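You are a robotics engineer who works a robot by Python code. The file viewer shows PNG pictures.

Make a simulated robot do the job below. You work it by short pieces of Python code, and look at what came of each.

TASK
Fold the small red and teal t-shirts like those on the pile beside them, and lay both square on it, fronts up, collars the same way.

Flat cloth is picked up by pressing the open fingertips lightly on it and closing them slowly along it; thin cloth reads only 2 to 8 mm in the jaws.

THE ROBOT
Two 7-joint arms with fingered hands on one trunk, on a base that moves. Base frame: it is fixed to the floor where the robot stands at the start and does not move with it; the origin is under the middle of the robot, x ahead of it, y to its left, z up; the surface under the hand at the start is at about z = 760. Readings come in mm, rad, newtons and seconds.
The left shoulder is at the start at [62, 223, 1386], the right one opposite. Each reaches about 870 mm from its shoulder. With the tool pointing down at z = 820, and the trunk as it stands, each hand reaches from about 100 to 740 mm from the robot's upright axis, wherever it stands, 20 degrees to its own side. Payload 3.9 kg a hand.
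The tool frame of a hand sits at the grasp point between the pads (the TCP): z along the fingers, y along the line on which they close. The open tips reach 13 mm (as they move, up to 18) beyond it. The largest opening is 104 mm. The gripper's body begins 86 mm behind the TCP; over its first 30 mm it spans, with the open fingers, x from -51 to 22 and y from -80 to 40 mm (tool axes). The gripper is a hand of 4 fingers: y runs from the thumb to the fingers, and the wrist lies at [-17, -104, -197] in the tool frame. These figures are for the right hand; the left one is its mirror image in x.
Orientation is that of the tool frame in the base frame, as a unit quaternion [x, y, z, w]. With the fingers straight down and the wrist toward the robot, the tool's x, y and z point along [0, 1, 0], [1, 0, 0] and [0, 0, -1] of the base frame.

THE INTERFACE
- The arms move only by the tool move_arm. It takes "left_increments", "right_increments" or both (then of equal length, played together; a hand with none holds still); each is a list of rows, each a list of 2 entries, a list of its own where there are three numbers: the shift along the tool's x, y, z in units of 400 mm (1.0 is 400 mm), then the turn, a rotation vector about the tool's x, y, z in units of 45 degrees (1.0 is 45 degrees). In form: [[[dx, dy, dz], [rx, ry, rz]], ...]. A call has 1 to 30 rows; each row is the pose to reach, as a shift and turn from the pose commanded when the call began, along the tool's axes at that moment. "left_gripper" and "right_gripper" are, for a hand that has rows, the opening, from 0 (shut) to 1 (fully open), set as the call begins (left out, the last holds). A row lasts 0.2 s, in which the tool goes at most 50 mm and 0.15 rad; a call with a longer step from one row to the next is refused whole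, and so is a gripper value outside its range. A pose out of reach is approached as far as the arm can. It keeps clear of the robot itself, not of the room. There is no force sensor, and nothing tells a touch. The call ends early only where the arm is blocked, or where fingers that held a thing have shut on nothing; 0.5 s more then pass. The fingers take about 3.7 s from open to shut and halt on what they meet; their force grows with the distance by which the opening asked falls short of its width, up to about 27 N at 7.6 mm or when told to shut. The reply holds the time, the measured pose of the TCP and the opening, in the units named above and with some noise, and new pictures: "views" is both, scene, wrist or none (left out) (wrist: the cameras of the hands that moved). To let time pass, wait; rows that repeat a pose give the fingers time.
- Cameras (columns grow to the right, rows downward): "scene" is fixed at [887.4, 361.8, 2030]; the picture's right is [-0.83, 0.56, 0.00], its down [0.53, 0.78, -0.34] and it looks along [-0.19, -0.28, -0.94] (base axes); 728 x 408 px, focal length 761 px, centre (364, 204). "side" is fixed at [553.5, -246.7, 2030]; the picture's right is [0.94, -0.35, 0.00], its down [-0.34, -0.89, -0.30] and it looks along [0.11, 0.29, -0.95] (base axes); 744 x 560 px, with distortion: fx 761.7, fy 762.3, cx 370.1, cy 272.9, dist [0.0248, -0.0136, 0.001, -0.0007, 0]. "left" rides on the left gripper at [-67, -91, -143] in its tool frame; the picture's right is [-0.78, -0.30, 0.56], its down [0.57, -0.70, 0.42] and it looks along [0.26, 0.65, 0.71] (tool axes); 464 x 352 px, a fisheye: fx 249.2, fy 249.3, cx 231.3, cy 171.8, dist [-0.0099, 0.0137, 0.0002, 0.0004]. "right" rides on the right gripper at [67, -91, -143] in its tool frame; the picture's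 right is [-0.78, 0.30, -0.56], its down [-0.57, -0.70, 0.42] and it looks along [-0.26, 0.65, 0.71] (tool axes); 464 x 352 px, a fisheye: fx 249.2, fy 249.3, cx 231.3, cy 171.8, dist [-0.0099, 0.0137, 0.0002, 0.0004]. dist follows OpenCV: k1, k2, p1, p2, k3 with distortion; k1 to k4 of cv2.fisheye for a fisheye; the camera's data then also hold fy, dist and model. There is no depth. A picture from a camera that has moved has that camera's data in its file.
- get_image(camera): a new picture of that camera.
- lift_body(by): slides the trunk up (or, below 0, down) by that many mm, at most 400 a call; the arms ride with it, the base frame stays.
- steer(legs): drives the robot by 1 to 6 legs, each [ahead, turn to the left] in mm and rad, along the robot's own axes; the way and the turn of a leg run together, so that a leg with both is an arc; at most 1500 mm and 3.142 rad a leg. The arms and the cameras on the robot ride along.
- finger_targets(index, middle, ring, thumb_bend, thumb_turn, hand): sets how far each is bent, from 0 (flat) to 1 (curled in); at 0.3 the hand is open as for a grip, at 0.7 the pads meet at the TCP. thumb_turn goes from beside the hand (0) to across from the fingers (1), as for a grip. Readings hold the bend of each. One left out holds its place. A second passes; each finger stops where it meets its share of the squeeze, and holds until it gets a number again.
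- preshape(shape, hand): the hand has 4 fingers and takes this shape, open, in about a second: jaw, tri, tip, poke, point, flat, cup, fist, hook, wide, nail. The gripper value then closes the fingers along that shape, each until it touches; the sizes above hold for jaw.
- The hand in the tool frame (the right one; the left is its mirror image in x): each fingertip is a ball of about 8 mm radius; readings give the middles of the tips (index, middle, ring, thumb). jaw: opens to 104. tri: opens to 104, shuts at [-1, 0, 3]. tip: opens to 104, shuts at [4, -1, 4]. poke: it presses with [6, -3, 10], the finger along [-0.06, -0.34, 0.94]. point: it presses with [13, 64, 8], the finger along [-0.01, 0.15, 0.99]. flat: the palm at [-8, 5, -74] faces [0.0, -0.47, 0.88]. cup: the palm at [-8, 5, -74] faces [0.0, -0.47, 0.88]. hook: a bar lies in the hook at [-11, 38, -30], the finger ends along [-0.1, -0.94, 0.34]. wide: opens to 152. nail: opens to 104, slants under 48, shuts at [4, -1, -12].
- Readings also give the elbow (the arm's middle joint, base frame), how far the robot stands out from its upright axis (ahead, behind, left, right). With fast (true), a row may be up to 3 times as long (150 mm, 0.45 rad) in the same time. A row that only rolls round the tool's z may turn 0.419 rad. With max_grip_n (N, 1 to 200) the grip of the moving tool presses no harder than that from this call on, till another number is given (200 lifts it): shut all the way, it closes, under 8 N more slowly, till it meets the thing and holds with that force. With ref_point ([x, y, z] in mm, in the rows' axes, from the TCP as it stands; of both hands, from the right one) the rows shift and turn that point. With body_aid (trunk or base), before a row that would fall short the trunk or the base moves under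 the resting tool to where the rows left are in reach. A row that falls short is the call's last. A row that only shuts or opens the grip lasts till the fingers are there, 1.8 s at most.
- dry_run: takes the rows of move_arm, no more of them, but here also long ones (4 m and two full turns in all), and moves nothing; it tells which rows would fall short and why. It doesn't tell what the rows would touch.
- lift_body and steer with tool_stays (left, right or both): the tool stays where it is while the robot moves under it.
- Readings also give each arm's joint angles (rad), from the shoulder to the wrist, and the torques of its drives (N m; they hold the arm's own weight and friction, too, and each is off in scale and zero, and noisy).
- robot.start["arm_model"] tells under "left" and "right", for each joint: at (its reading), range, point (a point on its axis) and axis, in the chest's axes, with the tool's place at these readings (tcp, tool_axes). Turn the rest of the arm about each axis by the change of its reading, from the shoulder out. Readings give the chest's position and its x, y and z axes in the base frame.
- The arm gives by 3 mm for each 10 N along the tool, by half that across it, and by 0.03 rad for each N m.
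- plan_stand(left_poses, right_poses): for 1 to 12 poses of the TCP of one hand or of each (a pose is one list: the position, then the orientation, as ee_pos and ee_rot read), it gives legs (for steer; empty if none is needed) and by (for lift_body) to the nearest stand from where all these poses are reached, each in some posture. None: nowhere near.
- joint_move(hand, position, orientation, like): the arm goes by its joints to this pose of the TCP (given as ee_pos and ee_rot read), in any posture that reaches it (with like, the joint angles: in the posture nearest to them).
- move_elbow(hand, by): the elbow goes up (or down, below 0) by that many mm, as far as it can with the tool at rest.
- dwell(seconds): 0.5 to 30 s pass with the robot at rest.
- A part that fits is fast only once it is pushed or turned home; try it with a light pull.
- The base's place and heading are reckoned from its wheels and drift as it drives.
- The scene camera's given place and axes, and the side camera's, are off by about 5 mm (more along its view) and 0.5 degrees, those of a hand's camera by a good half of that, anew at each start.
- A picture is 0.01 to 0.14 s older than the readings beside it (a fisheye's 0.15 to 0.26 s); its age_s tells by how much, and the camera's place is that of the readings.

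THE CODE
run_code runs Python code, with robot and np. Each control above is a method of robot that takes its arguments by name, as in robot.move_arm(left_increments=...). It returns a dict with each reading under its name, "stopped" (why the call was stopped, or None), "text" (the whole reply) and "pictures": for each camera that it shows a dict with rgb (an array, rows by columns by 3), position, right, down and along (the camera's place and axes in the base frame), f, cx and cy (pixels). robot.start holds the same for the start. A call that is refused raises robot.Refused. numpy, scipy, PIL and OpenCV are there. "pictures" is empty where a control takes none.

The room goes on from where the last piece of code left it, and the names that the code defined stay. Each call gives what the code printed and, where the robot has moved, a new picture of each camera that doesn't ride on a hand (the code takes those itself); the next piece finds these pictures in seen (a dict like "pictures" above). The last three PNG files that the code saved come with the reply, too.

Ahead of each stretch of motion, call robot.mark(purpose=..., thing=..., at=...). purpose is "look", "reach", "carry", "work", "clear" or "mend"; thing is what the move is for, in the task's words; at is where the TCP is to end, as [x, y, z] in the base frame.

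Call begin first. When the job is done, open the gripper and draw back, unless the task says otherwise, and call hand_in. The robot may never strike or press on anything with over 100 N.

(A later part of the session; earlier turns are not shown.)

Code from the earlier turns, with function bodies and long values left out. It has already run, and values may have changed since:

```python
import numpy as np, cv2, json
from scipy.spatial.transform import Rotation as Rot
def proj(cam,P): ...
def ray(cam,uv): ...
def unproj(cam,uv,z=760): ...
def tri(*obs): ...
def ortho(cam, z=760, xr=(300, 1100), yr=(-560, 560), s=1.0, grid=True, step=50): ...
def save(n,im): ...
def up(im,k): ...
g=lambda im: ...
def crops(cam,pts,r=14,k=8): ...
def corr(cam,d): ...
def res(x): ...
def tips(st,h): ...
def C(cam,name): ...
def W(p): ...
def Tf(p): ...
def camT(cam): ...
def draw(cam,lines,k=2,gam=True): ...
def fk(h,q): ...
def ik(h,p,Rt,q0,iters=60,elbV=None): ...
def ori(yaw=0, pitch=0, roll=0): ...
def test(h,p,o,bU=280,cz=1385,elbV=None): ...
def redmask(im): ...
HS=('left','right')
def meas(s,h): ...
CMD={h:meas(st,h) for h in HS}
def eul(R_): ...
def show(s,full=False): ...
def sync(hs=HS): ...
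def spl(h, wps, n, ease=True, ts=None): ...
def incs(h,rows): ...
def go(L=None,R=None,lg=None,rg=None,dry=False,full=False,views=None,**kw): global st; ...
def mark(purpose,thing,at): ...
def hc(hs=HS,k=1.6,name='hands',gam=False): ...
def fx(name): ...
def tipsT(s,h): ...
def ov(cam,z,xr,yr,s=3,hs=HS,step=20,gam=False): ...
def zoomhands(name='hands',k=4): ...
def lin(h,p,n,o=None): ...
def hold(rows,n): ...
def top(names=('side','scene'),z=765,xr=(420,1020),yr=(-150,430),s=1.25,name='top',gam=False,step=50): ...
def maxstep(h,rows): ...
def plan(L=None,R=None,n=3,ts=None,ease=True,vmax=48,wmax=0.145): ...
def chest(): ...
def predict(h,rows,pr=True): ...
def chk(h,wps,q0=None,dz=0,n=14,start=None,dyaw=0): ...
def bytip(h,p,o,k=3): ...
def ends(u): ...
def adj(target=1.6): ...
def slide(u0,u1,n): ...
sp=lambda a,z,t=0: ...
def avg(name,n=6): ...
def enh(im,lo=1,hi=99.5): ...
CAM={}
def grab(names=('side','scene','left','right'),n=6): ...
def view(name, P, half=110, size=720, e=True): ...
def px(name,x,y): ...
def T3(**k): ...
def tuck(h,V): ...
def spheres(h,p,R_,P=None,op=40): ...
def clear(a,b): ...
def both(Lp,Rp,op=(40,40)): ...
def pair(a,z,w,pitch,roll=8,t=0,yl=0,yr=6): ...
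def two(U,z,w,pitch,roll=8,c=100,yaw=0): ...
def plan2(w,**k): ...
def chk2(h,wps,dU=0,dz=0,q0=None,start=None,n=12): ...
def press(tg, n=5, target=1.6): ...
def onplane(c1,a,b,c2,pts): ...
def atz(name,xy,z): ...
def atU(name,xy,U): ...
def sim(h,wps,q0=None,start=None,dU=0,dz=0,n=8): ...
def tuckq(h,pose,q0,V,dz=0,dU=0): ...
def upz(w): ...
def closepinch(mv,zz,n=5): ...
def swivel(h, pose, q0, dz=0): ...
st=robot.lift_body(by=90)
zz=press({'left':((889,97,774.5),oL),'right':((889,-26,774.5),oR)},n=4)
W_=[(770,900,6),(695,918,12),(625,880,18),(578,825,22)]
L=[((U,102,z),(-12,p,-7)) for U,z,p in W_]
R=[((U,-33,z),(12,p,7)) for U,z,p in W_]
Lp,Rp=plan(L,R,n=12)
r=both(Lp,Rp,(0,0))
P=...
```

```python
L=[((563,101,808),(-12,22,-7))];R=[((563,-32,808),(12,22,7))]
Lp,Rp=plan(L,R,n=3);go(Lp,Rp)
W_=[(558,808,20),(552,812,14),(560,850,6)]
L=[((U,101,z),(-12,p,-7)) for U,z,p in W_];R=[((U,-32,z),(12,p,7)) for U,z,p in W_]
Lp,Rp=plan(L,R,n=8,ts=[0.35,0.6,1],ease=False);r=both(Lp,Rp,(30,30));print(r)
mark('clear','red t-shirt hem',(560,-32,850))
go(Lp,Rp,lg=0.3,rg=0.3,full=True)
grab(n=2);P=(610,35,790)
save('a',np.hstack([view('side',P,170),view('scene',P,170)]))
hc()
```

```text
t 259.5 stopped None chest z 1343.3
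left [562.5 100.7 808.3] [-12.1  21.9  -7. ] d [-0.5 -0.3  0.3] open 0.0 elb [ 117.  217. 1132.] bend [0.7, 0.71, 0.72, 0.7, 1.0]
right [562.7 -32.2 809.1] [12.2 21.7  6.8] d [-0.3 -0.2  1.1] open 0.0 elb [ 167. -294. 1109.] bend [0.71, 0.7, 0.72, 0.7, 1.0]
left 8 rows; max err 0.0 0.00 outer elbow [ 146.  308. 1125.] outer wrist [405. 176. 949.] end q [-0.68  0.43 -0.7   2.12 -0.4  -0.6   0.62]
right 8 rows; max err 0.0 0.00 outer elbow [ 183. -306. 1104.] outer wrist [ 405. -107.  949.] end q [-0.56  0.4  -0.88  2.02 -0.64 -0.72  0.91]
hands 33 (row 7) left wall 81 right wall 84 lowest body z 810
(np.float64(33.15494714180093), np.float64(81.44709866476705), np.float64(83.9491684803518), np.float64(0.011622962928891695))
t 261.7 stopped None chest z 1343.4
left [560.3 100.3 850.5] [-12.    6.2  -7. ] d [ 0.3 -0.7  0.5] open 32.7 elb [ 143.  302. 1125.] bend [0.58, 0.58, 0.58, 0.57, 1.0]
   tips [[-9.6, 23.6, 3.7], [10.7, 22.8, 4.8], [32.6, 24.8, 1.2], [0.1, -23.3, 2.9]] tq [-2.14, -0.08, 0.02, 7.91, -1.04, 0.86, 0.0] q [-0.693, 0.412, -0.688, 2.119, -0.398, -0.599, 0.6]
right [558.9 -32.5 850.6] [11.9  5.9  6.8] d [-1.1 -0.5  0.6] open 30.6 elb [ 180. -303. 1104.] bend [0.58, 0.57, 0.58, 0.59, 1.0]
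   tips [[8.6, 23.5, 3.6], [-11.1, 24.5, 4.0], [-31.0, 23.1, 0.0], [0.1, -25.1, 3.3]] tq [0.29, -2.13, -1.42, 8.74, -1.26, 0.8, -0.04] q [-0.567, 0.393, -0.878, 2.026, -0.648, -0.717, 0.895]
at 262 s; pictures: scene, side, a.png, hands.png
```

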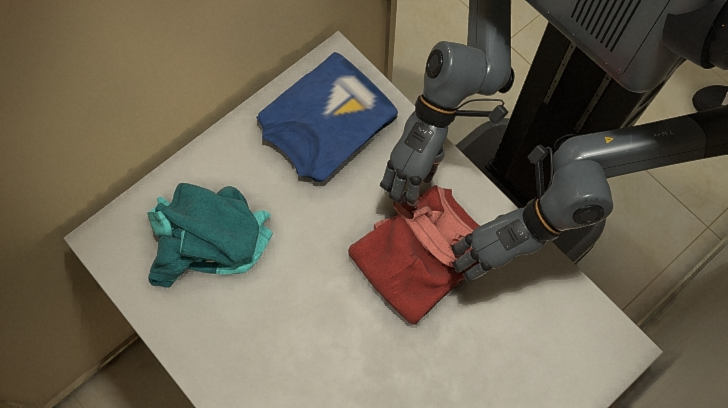

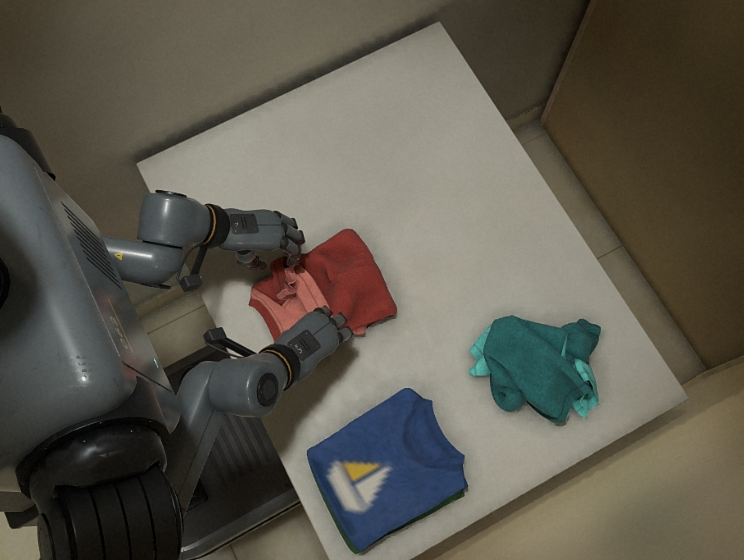

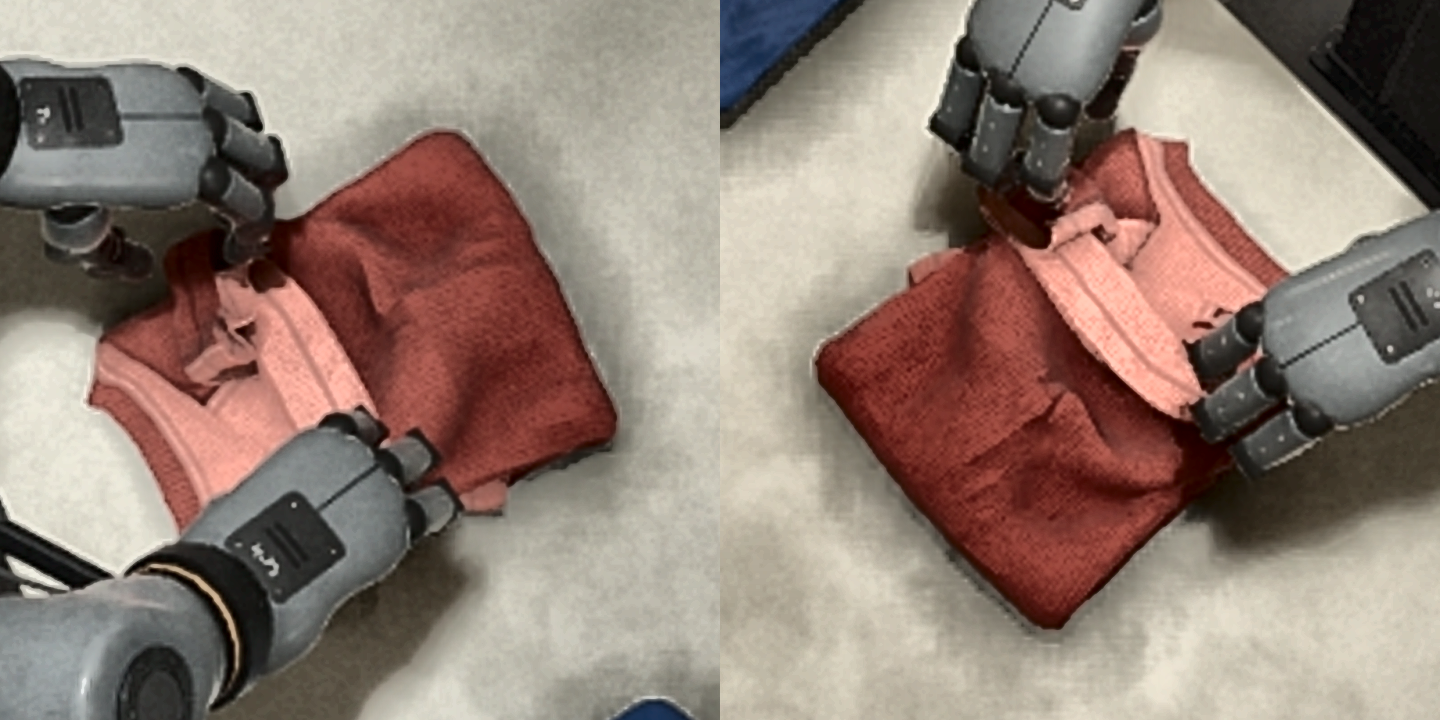

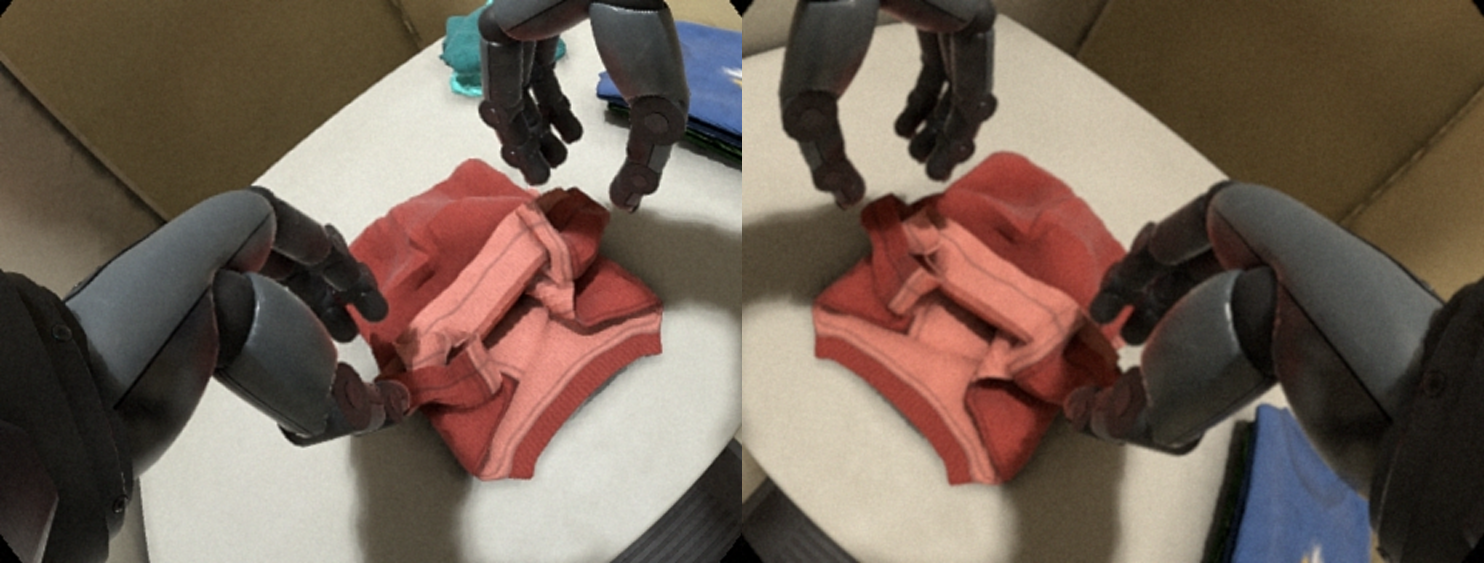

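```python
P=(570,35,800)
save('a',np.hstack([view('left',P,120),view('right',P,120)]))
from scipy.ndimage import uniform_filter
def sweep(names,xr,yr,zs,s=1.0,win=13):
    # plane sweep height map
    best=None
    for z in zs:
        ims=[cv2.cvtColor(ortho(CAM[n],z=z,xr=xr,yr=yr,s=s,grid=False),cv2.COLOR_RGB2GRAY).astype(np.float32) for n in names]
        N=[]
        for im in ims:
            im=cv2.GaussianBlur(im,(0,0),0.8*s);m=uniform_filter(im,win);v=np.sqrt(np.maximum(uniform_filter(im*im,win)-m*m,0)+1.0);N.append((im,m,v))
        sc=0
        for i in range(len(N)):
            for j in range(i):
                sc=sc+np.maximum((uniform_filter(N[i][0]*N[j][0],win)-N[i][1]*N[j][1])/(N[i][2]*N[j][2]),0)**2
        sc=cv2.GaussianBlur(sc.astype(np.float32),(0,0),2*s)
        if best is None: best=sc.copy();Z=np.full(sc.shape,z,float)
        else: m=sc>best;best[m]=sc[m];Z[m]=z
    return Z,best
grab(n=4)
Z,b=sweep(('left','right','scene'),(470,730),(-70,140),np.arange(760,840,2.),s=1,win=15)
np.set_printoptions(linewidth=200)
print('V',list(range(120,-61,-15)))
for U in range(710,489,-10): print(U,(Z[730-U,[140-v for v in range(120,-61,-15)]]-761).astype(int))
```

```text
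V [120, 105, 90, 75, 60, 45, 30, 15, 0, -15, -30, -45, -60]
710 [29 29 27 31 31 31 29 27 23 23 23 27 19]
700 [ 5 13  1 39 43 43 43 41 33 13  5 27 53]
690 [11 -1 -1 51 51 51 49 43 41 19 21 29 -1]
680 [21 55 53 53 57 57 55 49 49 23 25 31 -1]
670 [37 63  1  1 47 63 63 55 55 33 39 27  3]
660 [35 65 67 15 75 61 41 59 61 37 45 33 21]
650 [-1 67 21 39 77 63 71 63 55 61 57 23 29]
640 [ 1 41 41 43 -1 65 59 33 57 49 61 23 -1]
630 [ 3 77 27 41 43  7 69 53 19 51 49 27  1]
620 [-1 77 43 51 57 53 55 51 51 -1 53 29 13]
610 [ 5 17 39 39 51 39 41 45 51  5 53 31 17]
600 [67 49 -1 39 39 39 43 47 53 55 31 53 19]
590 [65 51 41 55 53 15 17 23 51 63 59 57 75]
580 [61 53 61 41 33  3  5 23 61 67 -1 -1 41]
570 [17 75 61 69 39 29 41 45 47 61 45 -1 69]
560 [29 31 65 55 61 27 53 37 63 55 39 -1 13]
550 [41 29 65 37 25 19 39 11 31 35 39 19  3]
540 [27  7 73 53  9 77  9  7 31 33 21 33 59]
530 [27 39 -1  3  9  9 11 17 33 57 25 25 53]
520 [25 35 -1 17 11 11 15 13 11 13 23 21 65]
510 [-1 33  9 73  9  9 11 13 45 35 11 -1 69]
500 [-1 17 11 -1  1  1  1  3  1  9  9  1 -1]
490 [ 9 21 35  7 -1 13 -1 -1 -1  3 -1 11  3]
at 262 s; pictures: a.png
```

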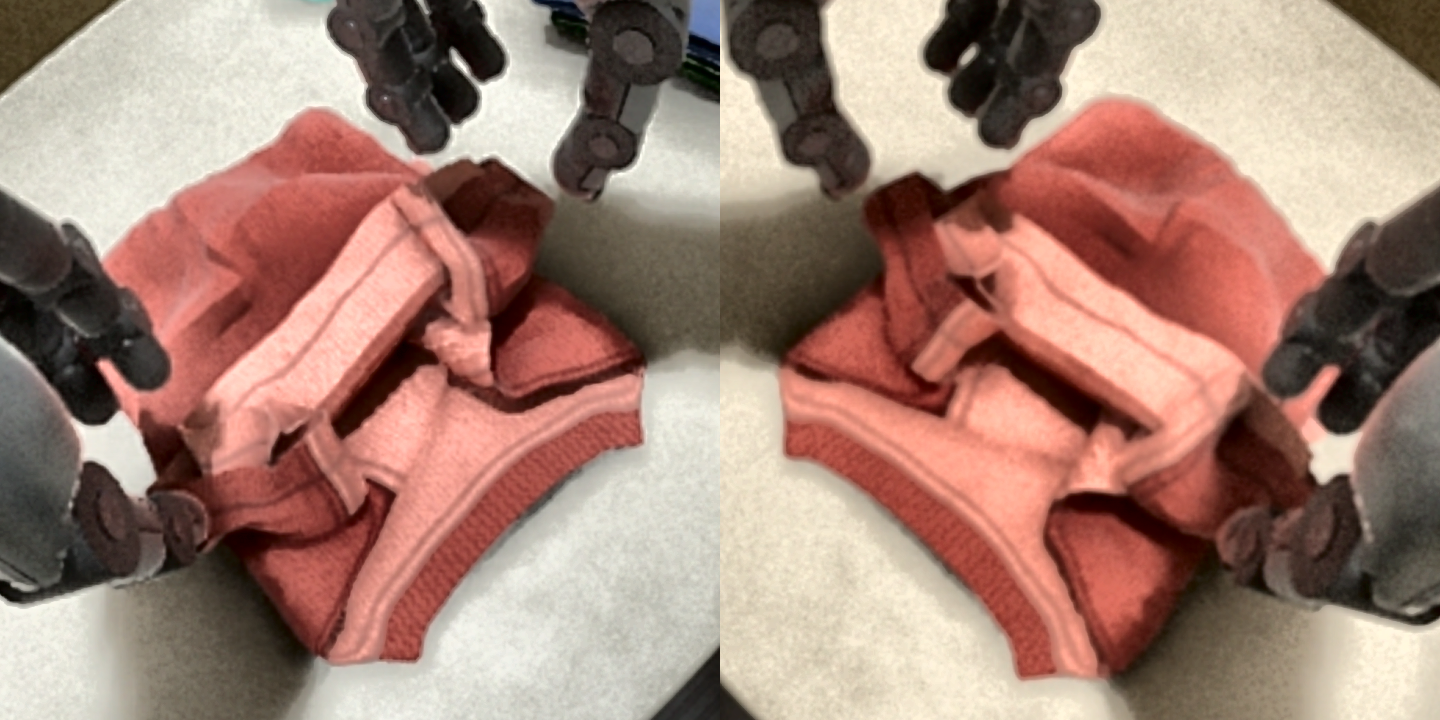

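```python
oL=(-16,16,-8);oR=(16,16,8)
T_=[(585,842),(607,830),(603,806),(565,801),(522,797),(508,806)]
L=[(bytip('left',(U,85,z),oL,3),oL) for U,z in T_];R=[(bytip('right',(U,-14,z),oR,3),oR) for U,z in T_]
Lp,Rp=plan(L,R,n=14,ts=[0.18,0.3,0.45,0.67,0.9,1],ease=False);r=both(Lp,Rp,(30,30));print(r)
if r[0]>12 and r[1]>28 and r[2]>20 and r[3]<3:
    mark('work','red t-shirt: smooth the hem down',R[-1][0])
    go(Lp,Rp,full=True)
    grab(n=2);P=(610,35,790)
    save('a',np.hstack([view('side',P,170),view('scene',P,170)]))
    hc()
```

```text
left 14 rows; max err 0.0 0.00 outer elbow [ 151.  299. 1118.] outer wrist [ 453.  165. 1018.] end q [-0.85  0.27 -0.62  1.92 -0.56 -0.14  0.54]
right 14 rows; max err 0.0 0.00 outer elbow [ 188. -298. 1098.] outer wrist [ 454.  -94. 1019.] end q [-0.83  0.15 -0.68  1.78 -1.18 -0.15  1.08]
hands 21 (row 4) left wall 90 right wall 84 lowest body z 812
(np.float64(21.359646561527143), np.float64(90.47923886381079), np.float64(84.26133966702085), np.float64(0.020653775016078495))
t 265.1 stopped None chest z 1344.0
left [528.8  78.8 816.2] [-15.7  16.2  -7.9] d [-0.  -0.5  1. ] open 32.7 elb [ 107.  249. 1144.] bend [0.58, 0.58, 0.58, 0.57, 1.0]
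   tips [[-9.6, 23.6, 3.7], [10.7, 22.8, 4.8], [32.6, 24.8, 1.2], [0.1, -23.3, 2.9]] tq [-3.23, 0.3, -1.38, 7.26, -0.64, 0.84, 0.07] q [-0.857, 0.251, -0.618, 1.916, -0.562, -0.138, 0.522]
right [530.3  -8.4 817.5] [15.8 15.9  7.8] d [-0.1 -0.2  1.5] open 30.6 elb [ 134. -255. 1125.] bend [0.58, 0.57, 0.58, 0.59, 1.0]
   tips [[8.6, 23.5, 3.6], [-11.1, 24.5, 4.0], [-31.0, 23.1, 0.0], [-0.6, -24.3, 2.8]] tq [-1.5, -0.89, -3.18, 7.28, -0.47, 0.58, -0.07] q [-0.759, 0.243, -0.728, 1.78, -1.262, -0.229, 1.267]
at 265 s; pictures: scene, side, a.png, hands.png
```

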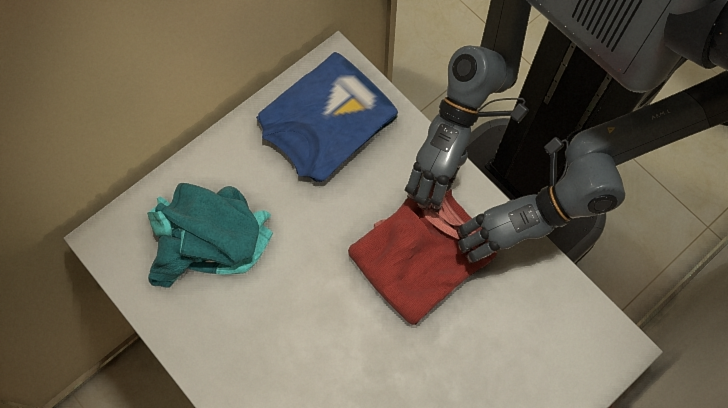

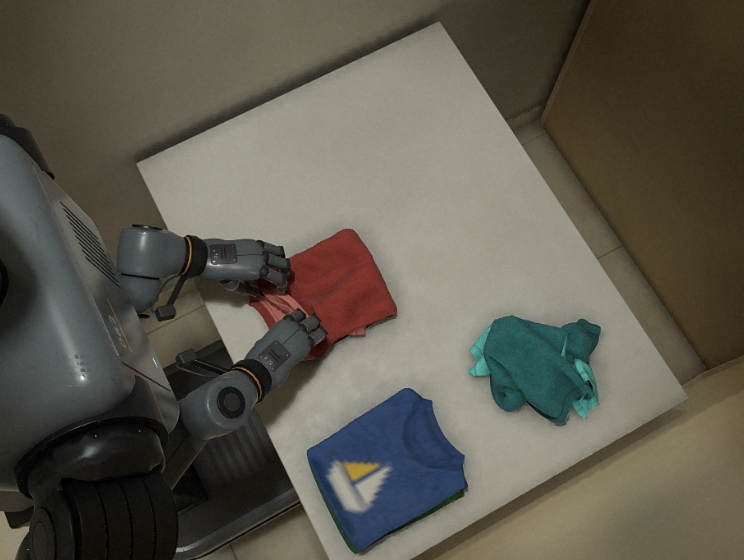

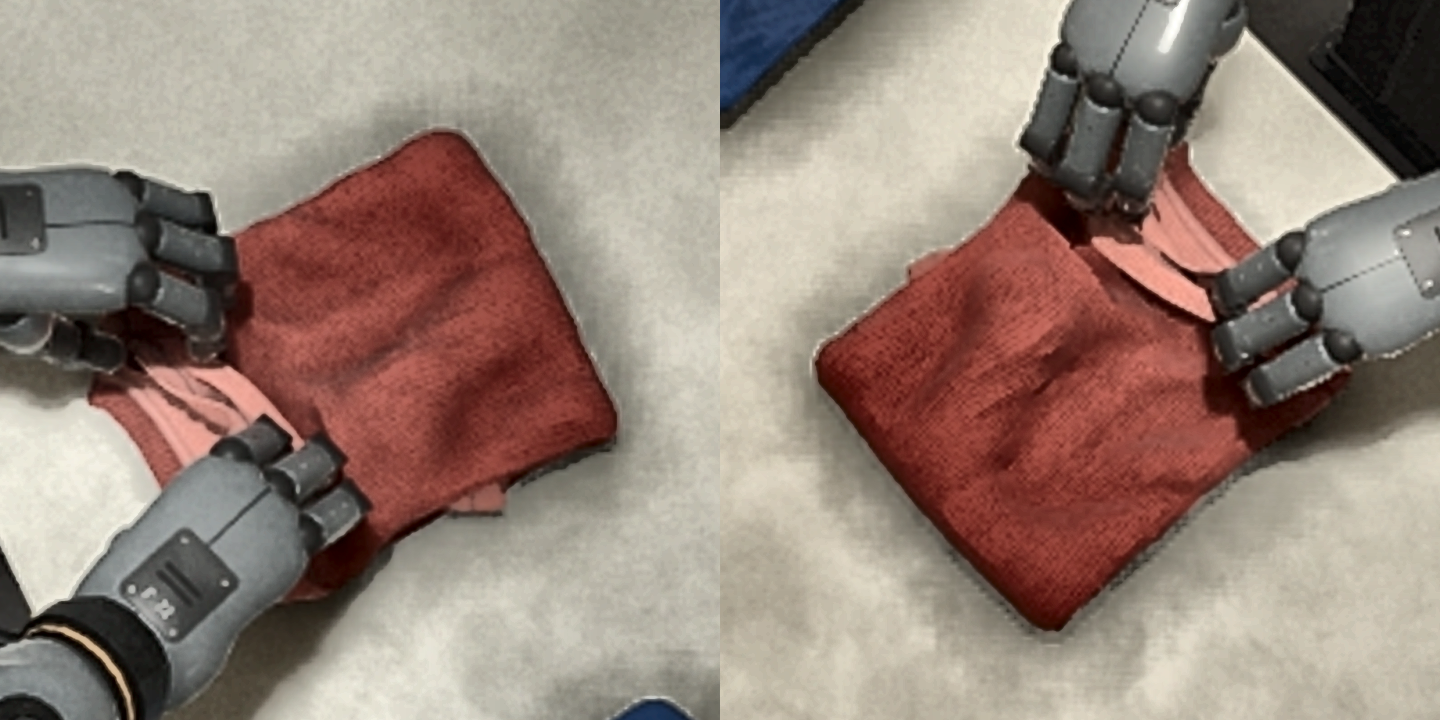

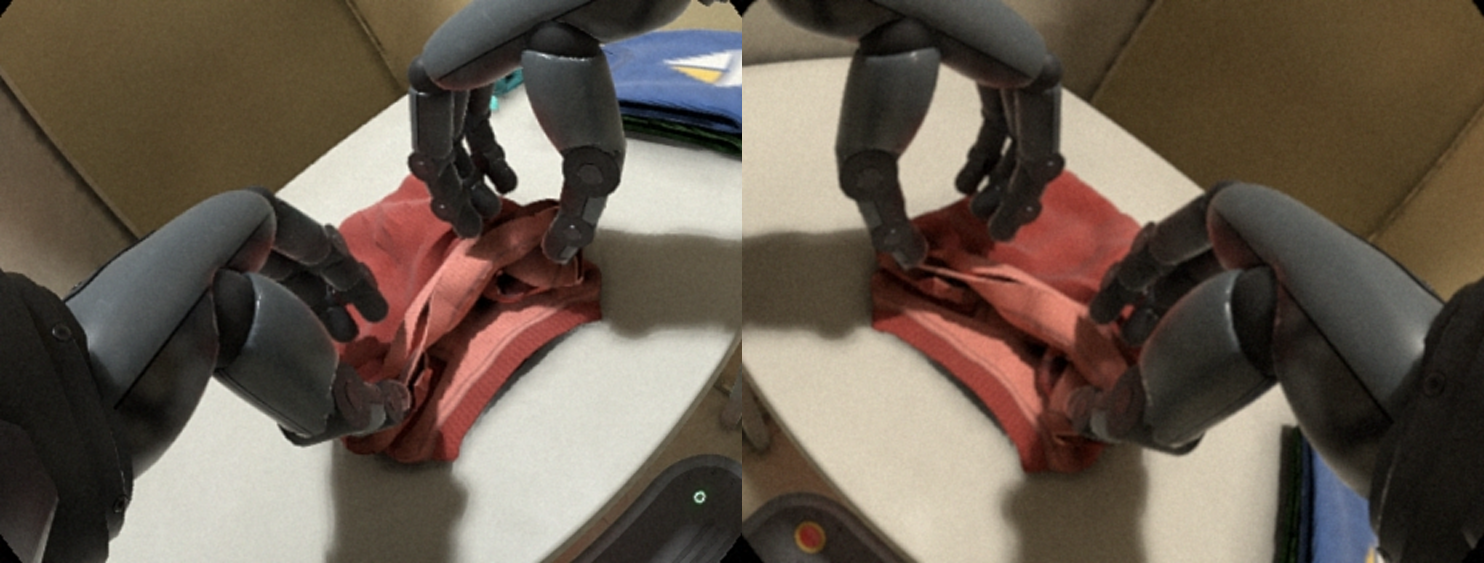

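```python
oL=(-14,-4,-7);oR=(14,-4,7)
T_=[(556,806,8),(540,796,0),(512,792,-4),(503,812,-4)]
L=[(bytip('left',(U,72,z),(-14,p,-7),0),(-14,p,-7)) for U,z,p in T_];R=[(bytip('right',(U,-2,z),(14,p,7),0),(14,p,7)) for U,z,p in T_]
L.append(((500,96,850),(-14,0,-7)));R.append(((500,-26,850),(14,0,7)))
Lp,Rp=plan(L,R,n=11,ts=[0.2,0.42,0.65,0.8,1],ease=False);r=both(Lp,Rp,(30,30));print(r)
if r[0]>12 and r[1]>28 and r[2]>20 and r[3]<3:
    mark('work','red t-shirt: smooth the hem down',R[-1][0])
    go(Lp,Rp,full=True)
    grab(n=2);P=(590,35,790)
    save('a',np.hstack([view('side',P,170),view('scene',P,170)]))
    hc()
```

```text
left 11 rows; max err 0.0 0.00 outer elbow [ 114.  304. 1152.] outer wrist [406. 161. 976.] end q [-0.81  0.45 -0.73  2.2  -0.4  -0.66  0.55]
right 11 rows; max err 0.0 0.00 outer elbow [ 159. -314. 1123.] outer wrist [ 408.  -91. 1043.] end q [-0.64  0.45 -0.96  2.09 -0.64 -0.79  0.88]
hands -1 (row 7) left wall 85 right wall 92 lowest body z 807
(np.float64(-0.701570476670696), np.float64(84.55067346568643), np.float64(91.63948593443669), np.float64(0.007444561237569992))
at 265 s; pictures: none, as the robot has not moved
```

```python
L=[(bytip('left',(U,74,z),(-17,p,-10),0),(-17,p,-10)) for U,z,p in T_];R=[(bytip('right',(U,-4,z),(17,p,10),0),(17,p,10)) for U,z,p in T_]
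L.append(((500,96,850),(-14,0,-7)));R.append(((500,-26,850),(14,0,7)))
Lp,Rp=plan(L,R,n=11,ts=[0.2,0.42,0.65,0.8,1],ease=False);r=both(Lp,Rp,(30,30));print(r)
if r[0]>12 and r[1]>28 and r[2]>20 and r[3]<3:
    mark('work','red t-shirt: smooth the hem down',R[-1][0])
    go(Lp,Rp,full=True)
    grab(n=2);P=(590,35,790)
    save('a',np.hstack([view('side',P,170),view('scene',P,170)]))
    hc()
```

```text
left 11 rows; max err 0.0 0.00 outer elbow [ 141.  338. 1145.] outer wrist [425. 177. 978.] end q [-0.77  0.52 -0.76  2.19 -0.43 -0.67  0.65]
right 11 rows; max err 0.0 0.00 outer elbow [ 188. -339. 1115.] outer wrist [ 425. -106.  978.] end q [-0.58  0.51 -1.    2.1  -0.65 -0.82  0.97]
hands 23 (row 10) left wall 51 right wall 51 lowest body z 805
(np.float64(22.798604941900294), np.float64(50.75830784592955), np.float64(51.16297295885133), np.float64(0.022627171359721768))
t 268.0 stopped None chest z 1343.7
left [499.7  96.2 850.6] [-14.    0.2  -6.9] d [-0.3  0.2  0.6] open 32.7 elb [ 123.  325. 1152.] bend [0.58, 0.58, 0.58, 0.57, 1.0]
   tips [[-9.6, 23.6, 3.7], [11.0, 24.2, 3.6], [32.6, 24.8, 1.2], [0.1, -23.3, 2.9]] tq [-2.92, 0.49, -0.34, 7.6, -0.95, 0.77, 0.05] q [-0.775, 0.522, -0.766, 2.197, -0.44, -0.665, 0.656]
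right [499.4 -26.7 851.4] [13.8 -0.1  6.8] d [-0.6 -0.7  1.4] open 30.6 elb [ 175. -334. 1119.] bend [0.58, 0.57, 0.58, 0.59, 1.0]
   tips [[8.6, 23.5, 3.6], [-11.1, 24.5, 4.0], [-31.0, 23.1, 0.0], [-0.6, -24.3, 2.8]] tq [-1.26, -0.74, -1.32, 8.28, -1.29, 0.89, 0.03] q [-0.579, 0.515, -1.005, 2.103, -0.651, -0.836, 0.97]
at 268 s; pictures: scene, side, a.png, hands.png
```

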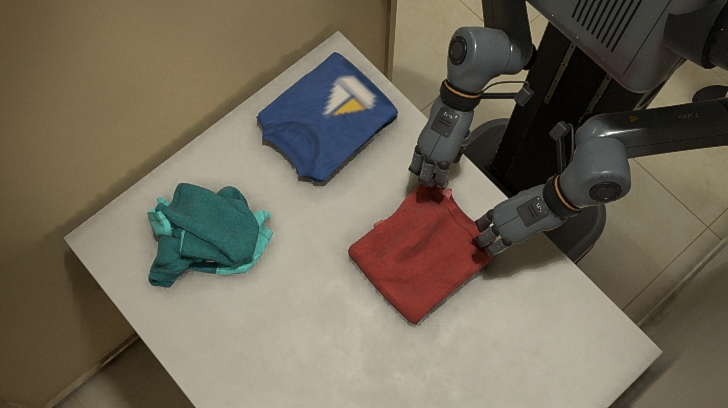

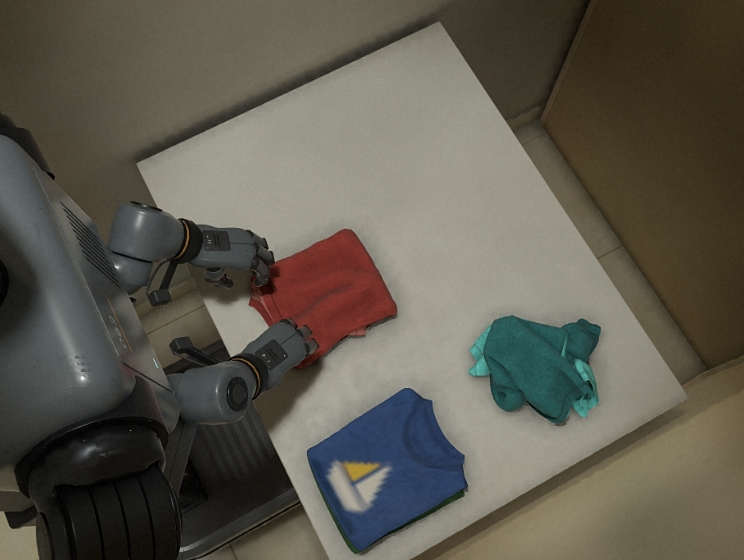

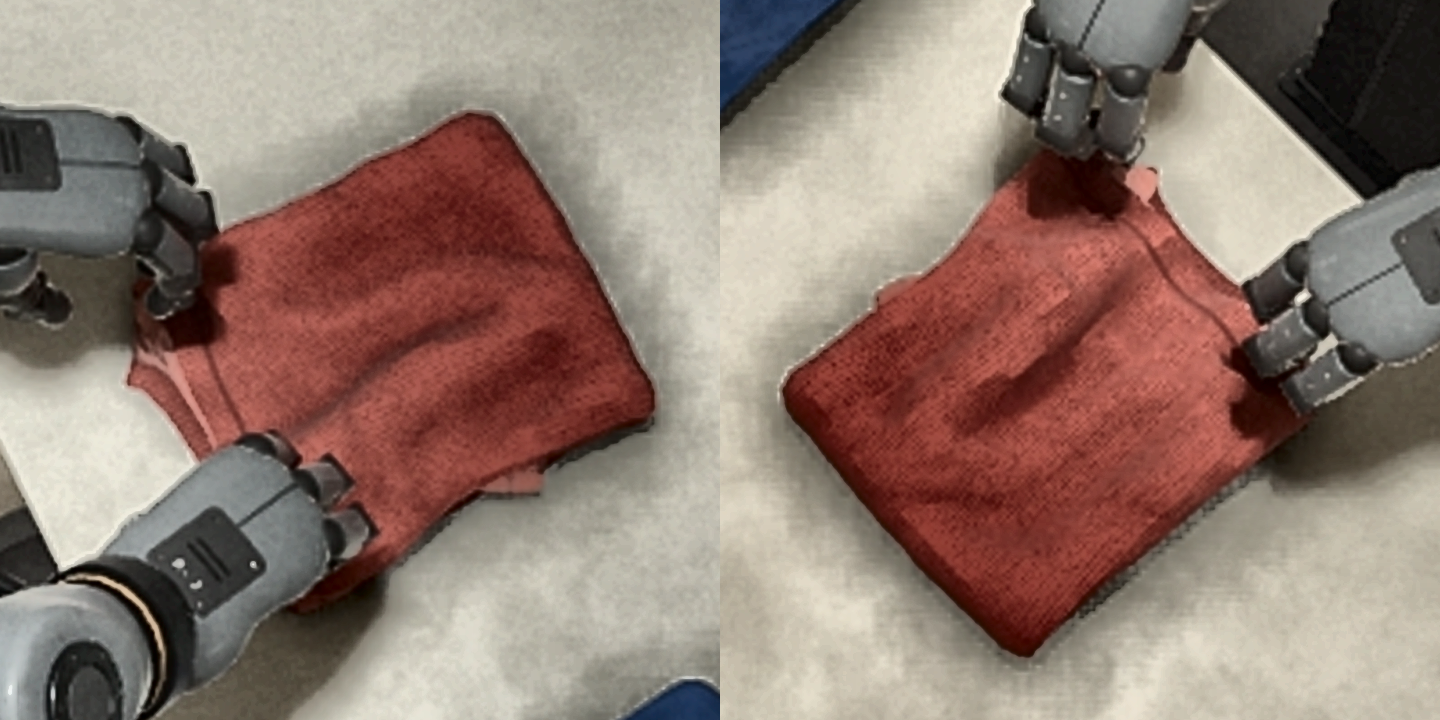

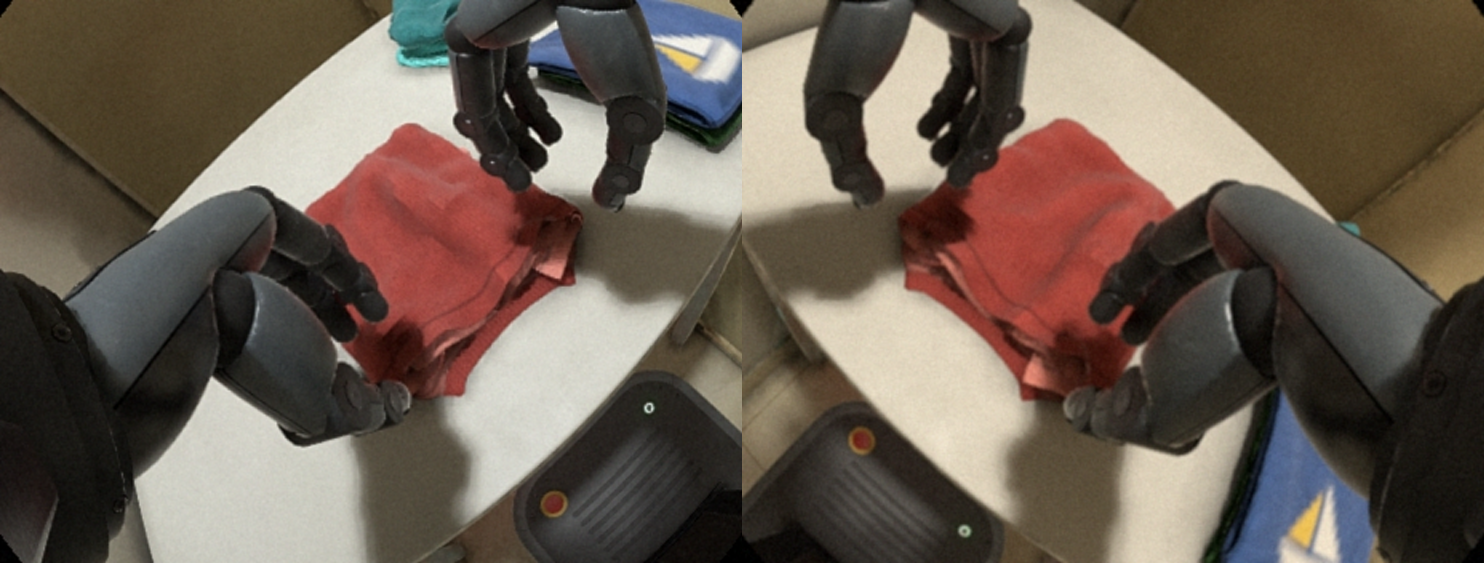

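```python
grab(n=5)
save('a',np.hstack([enh(ortho(CAM[c],z=803,xr=(430,720),yr=(-390,-140),s=2.8,step=20)) for c in ('side','scene')]))
save('b',np.hstack([enh(ortho(CAM[c],z=768,xr=(460,620),yr=(-70,140),s=3.4,step=20)) for c in ('left','right')]))
def simB(wL,wR,dU,dz,dyaw,n=4,qs=None,pr=False):
    c,A=chest();c=c+[dU,0,dz];A=Rot.from_euler('z',dyaw,degrees=True).as_matrix()@A
    out={};err=0
    for h,w in (('left',wL),('right',wR)):
        q=np.array(st[h+'_joint angles'] if qs is None else qs[h]);P_=[np.r_[p,o] for p,o in w];res=[]
        seq=[P_[0]]+[a+(b-a)*u for a,b in zip(P_,P_[1:]) for u in np.linspace(0,1,n+1)[1:]]
        for i,v in enumerate(seq):
            q,e,er,P=ik(h,A.T@(v[:3]-c),A.T@ori(*v[3:]),q,iters=60 if i==0 else 25);err=max(err,e+300*er);res.append((v,q,P@A.T+c))
        out[h]=res
    cl=[];wl=[];wr=[];tb=[]
    for (vl,ql,Pl),(vr,qr,Pr) in zip(out['left'],out['right']):
        a=spheres('left',vl[:3],ori(*vl[3:]),Pl,5);b=spheres('right',vr[:3],ori(*vr[3:]),Pr,5)
        cl.append(clear(a,b));wl.append(min(455-p[1]-r for p,r in a));wr.append(min((p[1]+435-r) if p[0]>260 else np.hypot(260-p[0],max(p[1]+435,0))-r for p,r in b))
        # torso as a box in chest axes
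        d=[]
        for p,r in a[10:]+b[10:]:
            x=A.T@(p-c);v=np.maximum(np.maximum(np.array([-120,-150,-330])-x,x-np.array([135,150,60])),0);d.append(np.linalg.norm(v)-r)
        tb.append(min(d))
    if pr:
        for h in HS:
            for v,q,P in out[h][::n]: print(h,v.round(),q.round(2),'elb',P[3].round(),'wr',P[5].round())
    return dict(err=round(err),hands=round(min(cl)),wl=round(min(wl)),wr=round(min(wr)),torso=round(min(tb)),q4=round(max(r[1][3] for h in HS for r in out[h]),2),q4min=round(min(r[1][3] for h in HS for r in out[h]),2))
def carry(p2=-10,p3=-28,yl=-20,rl=-24,yr=2,rr=2,w=96):
    L=[((525,34+w/2,778),(-14,0,-10)),((600,34+w/2,900),(-14,0,-10)),((600,-60+w/2,1015),(-16,p2/2,-16)),((458,-264+w/2,1010),(yl,p2,rl)),((560,-264+w/2,930),(yl,(p2+p3)/2,rl)),((645,-264+w/2,842),(yl,p3,rl))]
    R=[((525,34-w/2,778),(14,0,10)),((600,34-w/2,900),(14,0,10)),((600,-60-w/2,1015),(8,p2/2,6)),((458,-264-w/2,1010),(yr,p2,rr)),((560,-264-w/2,930),(yr,(p2+p3)/2,rr)),((645,-264-w/2,842),(yr,p3,rr))]
    return L,R
for dU in (-60,-100,-140):
  for dz in (60,110):
    for dy in (0,-10,-20):
        print(dU,dz,dy,simB(*carry(),dU,dz,dy))
```

```text
-60 60 0 {'err': 63, 'hands': -12, 'wl': 55, 'wr': -87, 'torso': -66, 'q4': np.float64(2.48), 'q4min': np.float64(0.51)}
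-60 60 -10 {'err': 36, 'hands': -12, 'wl': 41, 'wr': -53, 'torso': -48, 'q4': np.float64(2.48), 'q4min': np.float64(0.91)}
-60 60 -20 {'err': 0, 'hands': -12, 'wl': 31, 'wr': -26, 'torso': -48, 'q4': np.float64(2.46), 'q4min': np.float64(1.16)}
-60 110 0 {'err': 85, 'hands': -12, 'wl': 62, 'wr': -91, 'torso': -66, 'q4': np.float64(2.4), 'q4min': np.float64(0.22)}
-60 110 -10 {'err': 0, 'hands': -12, 'wl': 52, 'wr': -56, 'torso': -48, 'q4': np.float64(2.38), 'q4min': np.float64(0.5)}
-60 110 -20 {'err': 0, 'hands': -12, 'wl': 42, 'wr': -32, 'torso': -48, 'q4': np.float64(2.33), 'q4min': np.float64(0.9)}
-100 60 0 {'err': 43, 'hands': -12, 'wl': 59, 'wr': -65, 'torso': -59, 'q4': np.float64(2.48), 'q4min': np.float64(0.42)}
-100 60 -10 {'err': 0, 'hands': -12, 'wl': 44, 'wr': -38, 'torso': -48, 'q4': np.float64(2.45), 'q4min': np.float64(0.66)}
-100 60 -20 {'err': 0, 'hands': -12, 'wl': 32, 'wr': -12, 'torso': -35, 'q4': np.float64(2.37), 'q4min': np.float64(1.0)}
-100 110 0 {'err': 147, 'hands': -12, 'wl': 66, 'wr': -62, 'torso': -63, 'q4': np.float64(2.36), 'q4min': np.float64(0.11)}
-100 110 -10 {'err': 39, 'hands': -12, 'wl': 55, 'wr': -40, 'torso': -48, 'q4': np.float64(2.32), 'q4min': np.float64(0.4)}
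-100 110 -20 {'err': 0, 'hands': -12, 'wl': 44, 'wr': -19, 'torso': -39, 'q4': np.float64(2.25), 'q4min': np.float64(0.67)}
-140 60 0 {'err': 118, 'hands': -12, 'wl': 65, 'wr': -47, 'torso': -45, 'q4': np.float64(2.44), 'q4min': np.float64(0.12)}
-140 60 -10 {'err': 24, 'hands': -12, 'wl': 49, 'wr': -22, 'torso': -26, 'q4': np.float64(2.37), 'q4min': np.float64(0.46)}
-140 60 -20 {'err': 0, 'hands': -12, 'wl': 36, 'wr': 3, 'torso': -16, 'q4': np.float64(2.27), 'q4min': np.float64(0.62)}
-140 110 0 {'err': 151, 'hands': -12, 'wl': 73, 'wr': -50, 'torso': -49, 'q4': np.float64(2.3), 'q4min': np.float64(0.33)}
-140 110 -10 {'err': 94, 'hands': -12, 'wl': 60, 'wr': -28, 'torso': -28, 'q4': np.float64(2.24), 'q4min': np.float64(0.35)}
-140 110 -20 {'err': 41, 'hands': -12, 'wl': 48, 'wr': -7, 'torso': -39, 'q4': np.float64(2.15), 'q4min': np.float64(0.45)}
at 268 s; pictures: a.png, b.png
```

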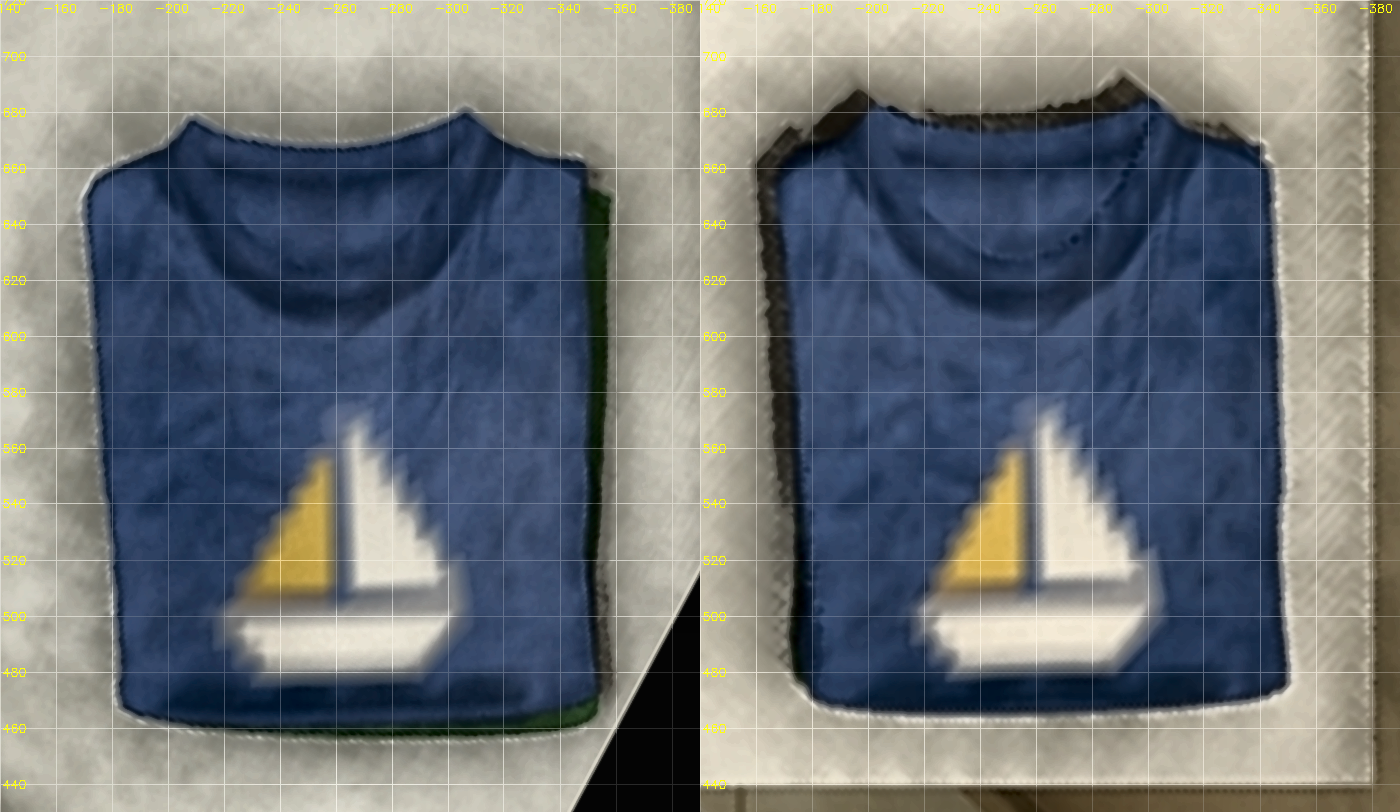

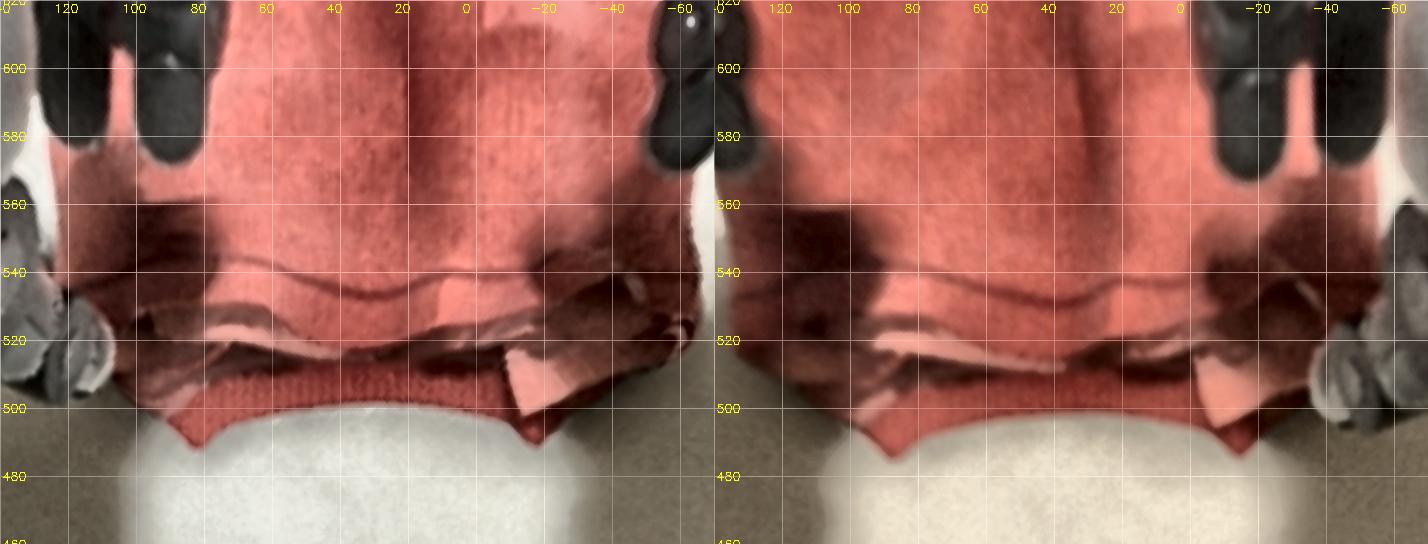

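```python
def carry(p2=-5,p3=-28,yl=-20,rl=-30,yr=0,rr=3,w=100,dp=0):
    L=[((530,34+w/2,782),(-10,15,-12)),((600,34+w/2,900),(-12,8,-14)),((570,-80+w/2,1015),(-16,0,-22)),((458,-265+w/2,1010),(yl,p2+dp,rl)),((560,-262+w/2,930),(yl,(p2+p3)/2+dp,rl)),((645,-258+w/2,842),(yl,p3+dp,rl))]
    R=[((530,34-w/2,782),(10,15,12)),((600,34-w/2,900),(10,8,12)),((570,-80-w/2,1015),(5,0,8)),((458,-265-w/2,1010),(yr,p2,rr)),((560,-262-w/2,930),(yr,(p2+p3)/2,rr)),((645,-258-w/2,842),(yr,p3,rr))]
    return L,R
for dU in (-150,-190,-230):
  for dz in (-20,30):
    for dy in (-15,-25,-35):
        print(dU,dz,dy,simB(*carry(),dU,dz,dy))
simB(*carry(),-190,10,-25,pr=True)
```

```text
-150 -20 -15 {'err': 0, 'hands': 9, 'wl': 11, 'wr': -22, 'torso': -15, 'q4': np.float64(2.48), 'q4min': np.float64(1.08)}
-150 -20 -25 {'err': 0, 'hands': 9, 'wl': -3, 'wr': -2, 'torso': -30, 'q4': np.float64(2.48), 'q4min': np.float64(0.83)}
-150 -20 -35 {'err': 71, 'hands': 9, 'wl': -10, 'wr': 14, 'torso': -39, 'q4': np.float64(2.48), 'q4min': np.float64(0.54)}
-150 30 -15 {'err': 0, 'hands': 9, 'wl': 17, 'wr': -38, 'torso': -37, 'q4': np.float64(2.39), 'q4min': np.float64(0.83)}
-150 30 -25 {'err': 0, 'hands': 9, 'wl': 6, 'wr': -18, 'torso': -35, 'q4': np.float64(2.36), 'q4min': np.float64(0.39)}
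-150 30 -35 {'err': 63, 'hands': 9, 'wl': 2, 'wr': -7, 'torso': -48, 'q4': np.float64(2.44), 'q4min': np.float64(0.2)}
-190 -20 -15 {'err': 0, 'hands': 9, 'wl': 18, 'wr': -9, 'torso': -10, 'q4': np.float64(2.36), 'q4min': np.float64(0.81)}
-190 -20 -25 {'err': 23, 'hands': 9, 'wl': 4, 'wr': 5, 'torso': -23, 'q4': np.float64(2.38), 'q4min': np.float64(0.56)}
-190 -20 -35 {'err': 81, 'hands': 9, 'wl': -5, 'wr': 16, 'torso': -46, 'q4': np.float64(2.48), 'q4min': np.float64(0.25)}
-190 30 -15 {'err': 8, 'hands': 9, 'wl': 24, 'wr': -24, 'torso': -23, 'q4': np.float64(2.29), 'q4min': np.float64(0.3)}
-190 30 -25 {'err': 60, 'hands': 9, 'wl': 13, 'wr': -14, 'torso': -44, 'q4': np.float64(2.27), 'q4min': np.float64(0.25)}
-190 30 -35 {'err': 124, 'hands': 9, 'wl': 6, 'wr': -6, 'torso': -66, 'q4': np.float64(2.36), 'q4min': np.float64(0.29)}
-230 -20 -15 {'err': 22, 'hands': 9, 'wl': 27, 'wr': -3, 'torso': 0, 'q4': np.float64(2.24), 'q4min': np.float64(0.56)}
-230 -20 -25 {'err': 77, 'hands': 9, 'wl': 11, 'wr': 9, 'torso': -32, 'q4': np.float64(2.28), 'q4min': np.float64(0.27)}
-230 -20 -35 {'err': 137, 'hands': 9, 'wl': 2, 'wr': 18, 'torso': -35, 'q4': np.float64(2.39), 'q4min': np.float64(0.26)}
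-230 30 -15 {'err': 80, 'hands': 9, 'wl': 33, 'wr': -19, 'torso': -33, 'q4': np.float64(2.17), 'q4min': np.float64(0.12)}
-230 30 -25 {'err': 120, 'hands': 9, 'wl': 20, 'wr': -13, 'torso': -52, 'q4': np.float64(2.18), 'q4min': np.float64(0.19)}
-230 30 -35 {'err': 176, 'hands': 9, 'wl': 13, 'wr': -11, 'torso': -36, 'q4': np.float64(2.28), 'q4min': np.float64(0.29)}
left [530.  84. 782. -10.  15. -12.] [-0.58  0.16 -0.21  1.65 -0.48 -0.16  0.86] elb [ 103.  259. 1100.] wr [393. 167. 937.]
left [600.  84. 900. -12.   8. -14.] [-0.42  0.73 -0.33  2.02  0.03 -0.62  0.99] elb [ 214.  377. 1145.] wr [ 487.  173. 1070.]
left [ 570.  -30. 1015.  -16.    0.  -22.] [-0.16  0.8  -0.41  2.32  0.32 -1.06  1.07] elb [ 288.  362. 1143.] wr [ 494.   85. 1191.]
left [ 458. -215. 1010.  -20.   -5.  -30.] [ 0.09  0.39 -0.85  2.16  0.02 -1.23  1.29] elb [ 301.  236. 1081.] wr [ 412.  -78. 1180.]
left [ 560. -212.  930.  -20.  -16.  -30.] [ 0.29  0.39 -0.69  1.74  0.45 -1.11  1.12] elb [ 360.  207. 1098.] wr [ 548.  -87. 1115.]
left [ 645. -208.  842.  -20.  -28.  -30.] [ 0.61  0.27 -0.66  1.02  0.85 -0.98  0.8 ] elb [ 419.  129. 1137.] wr [ 668.  -96. 1034.]
right [530. -16. 782.  10.  15.  12.] [ 0.12 -0.03 -0.99  1.08 -0.47 -0.29  0.9 ] elb [  98. -222. 1069.] wr [392. -98. 937.]
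right [600. -16. 900.  10.   8.  12.] [ 0.49  0.06 -1.11  1.35  0.09 -0.75  0.81] elb [ 186. -276. 1103.] wr [ 482.  -95. 1072.]
right [ 570. -130. 1015.    5.    0.    8.] [ 0.55  0.33 -0.93  1.84  0.35 -1.25  0.73] elb [ 178. -356. 1125.] wr [ 470. -183. 1207.]
right [ 458. -315. 1010.    0.   -5.    3.] [ 0.24  0.81 -0.65  2.2   0.54 -1.26  0.57] elb [  42. -445. 1153.] wr [ 371. -342. 1214.]
right [ 560. -312.  930.    0.  -16.    3.] [ 0.6   0.51 -0.82  1.55  0.67 -1.25  0.47] elb [ 171. -406. 1154.] wr [ 515. -339. 1147.]
right [ 645. -308.  842.    0.  -28.    3.] [ 1.14  0.06 -1.54  0.41  1.57 -0.92  0.17] elb [ 309. -287. 1228.] wr [ 616. -331. 1060.]
at 268 s; pictures: none, as the robot has not moved
```

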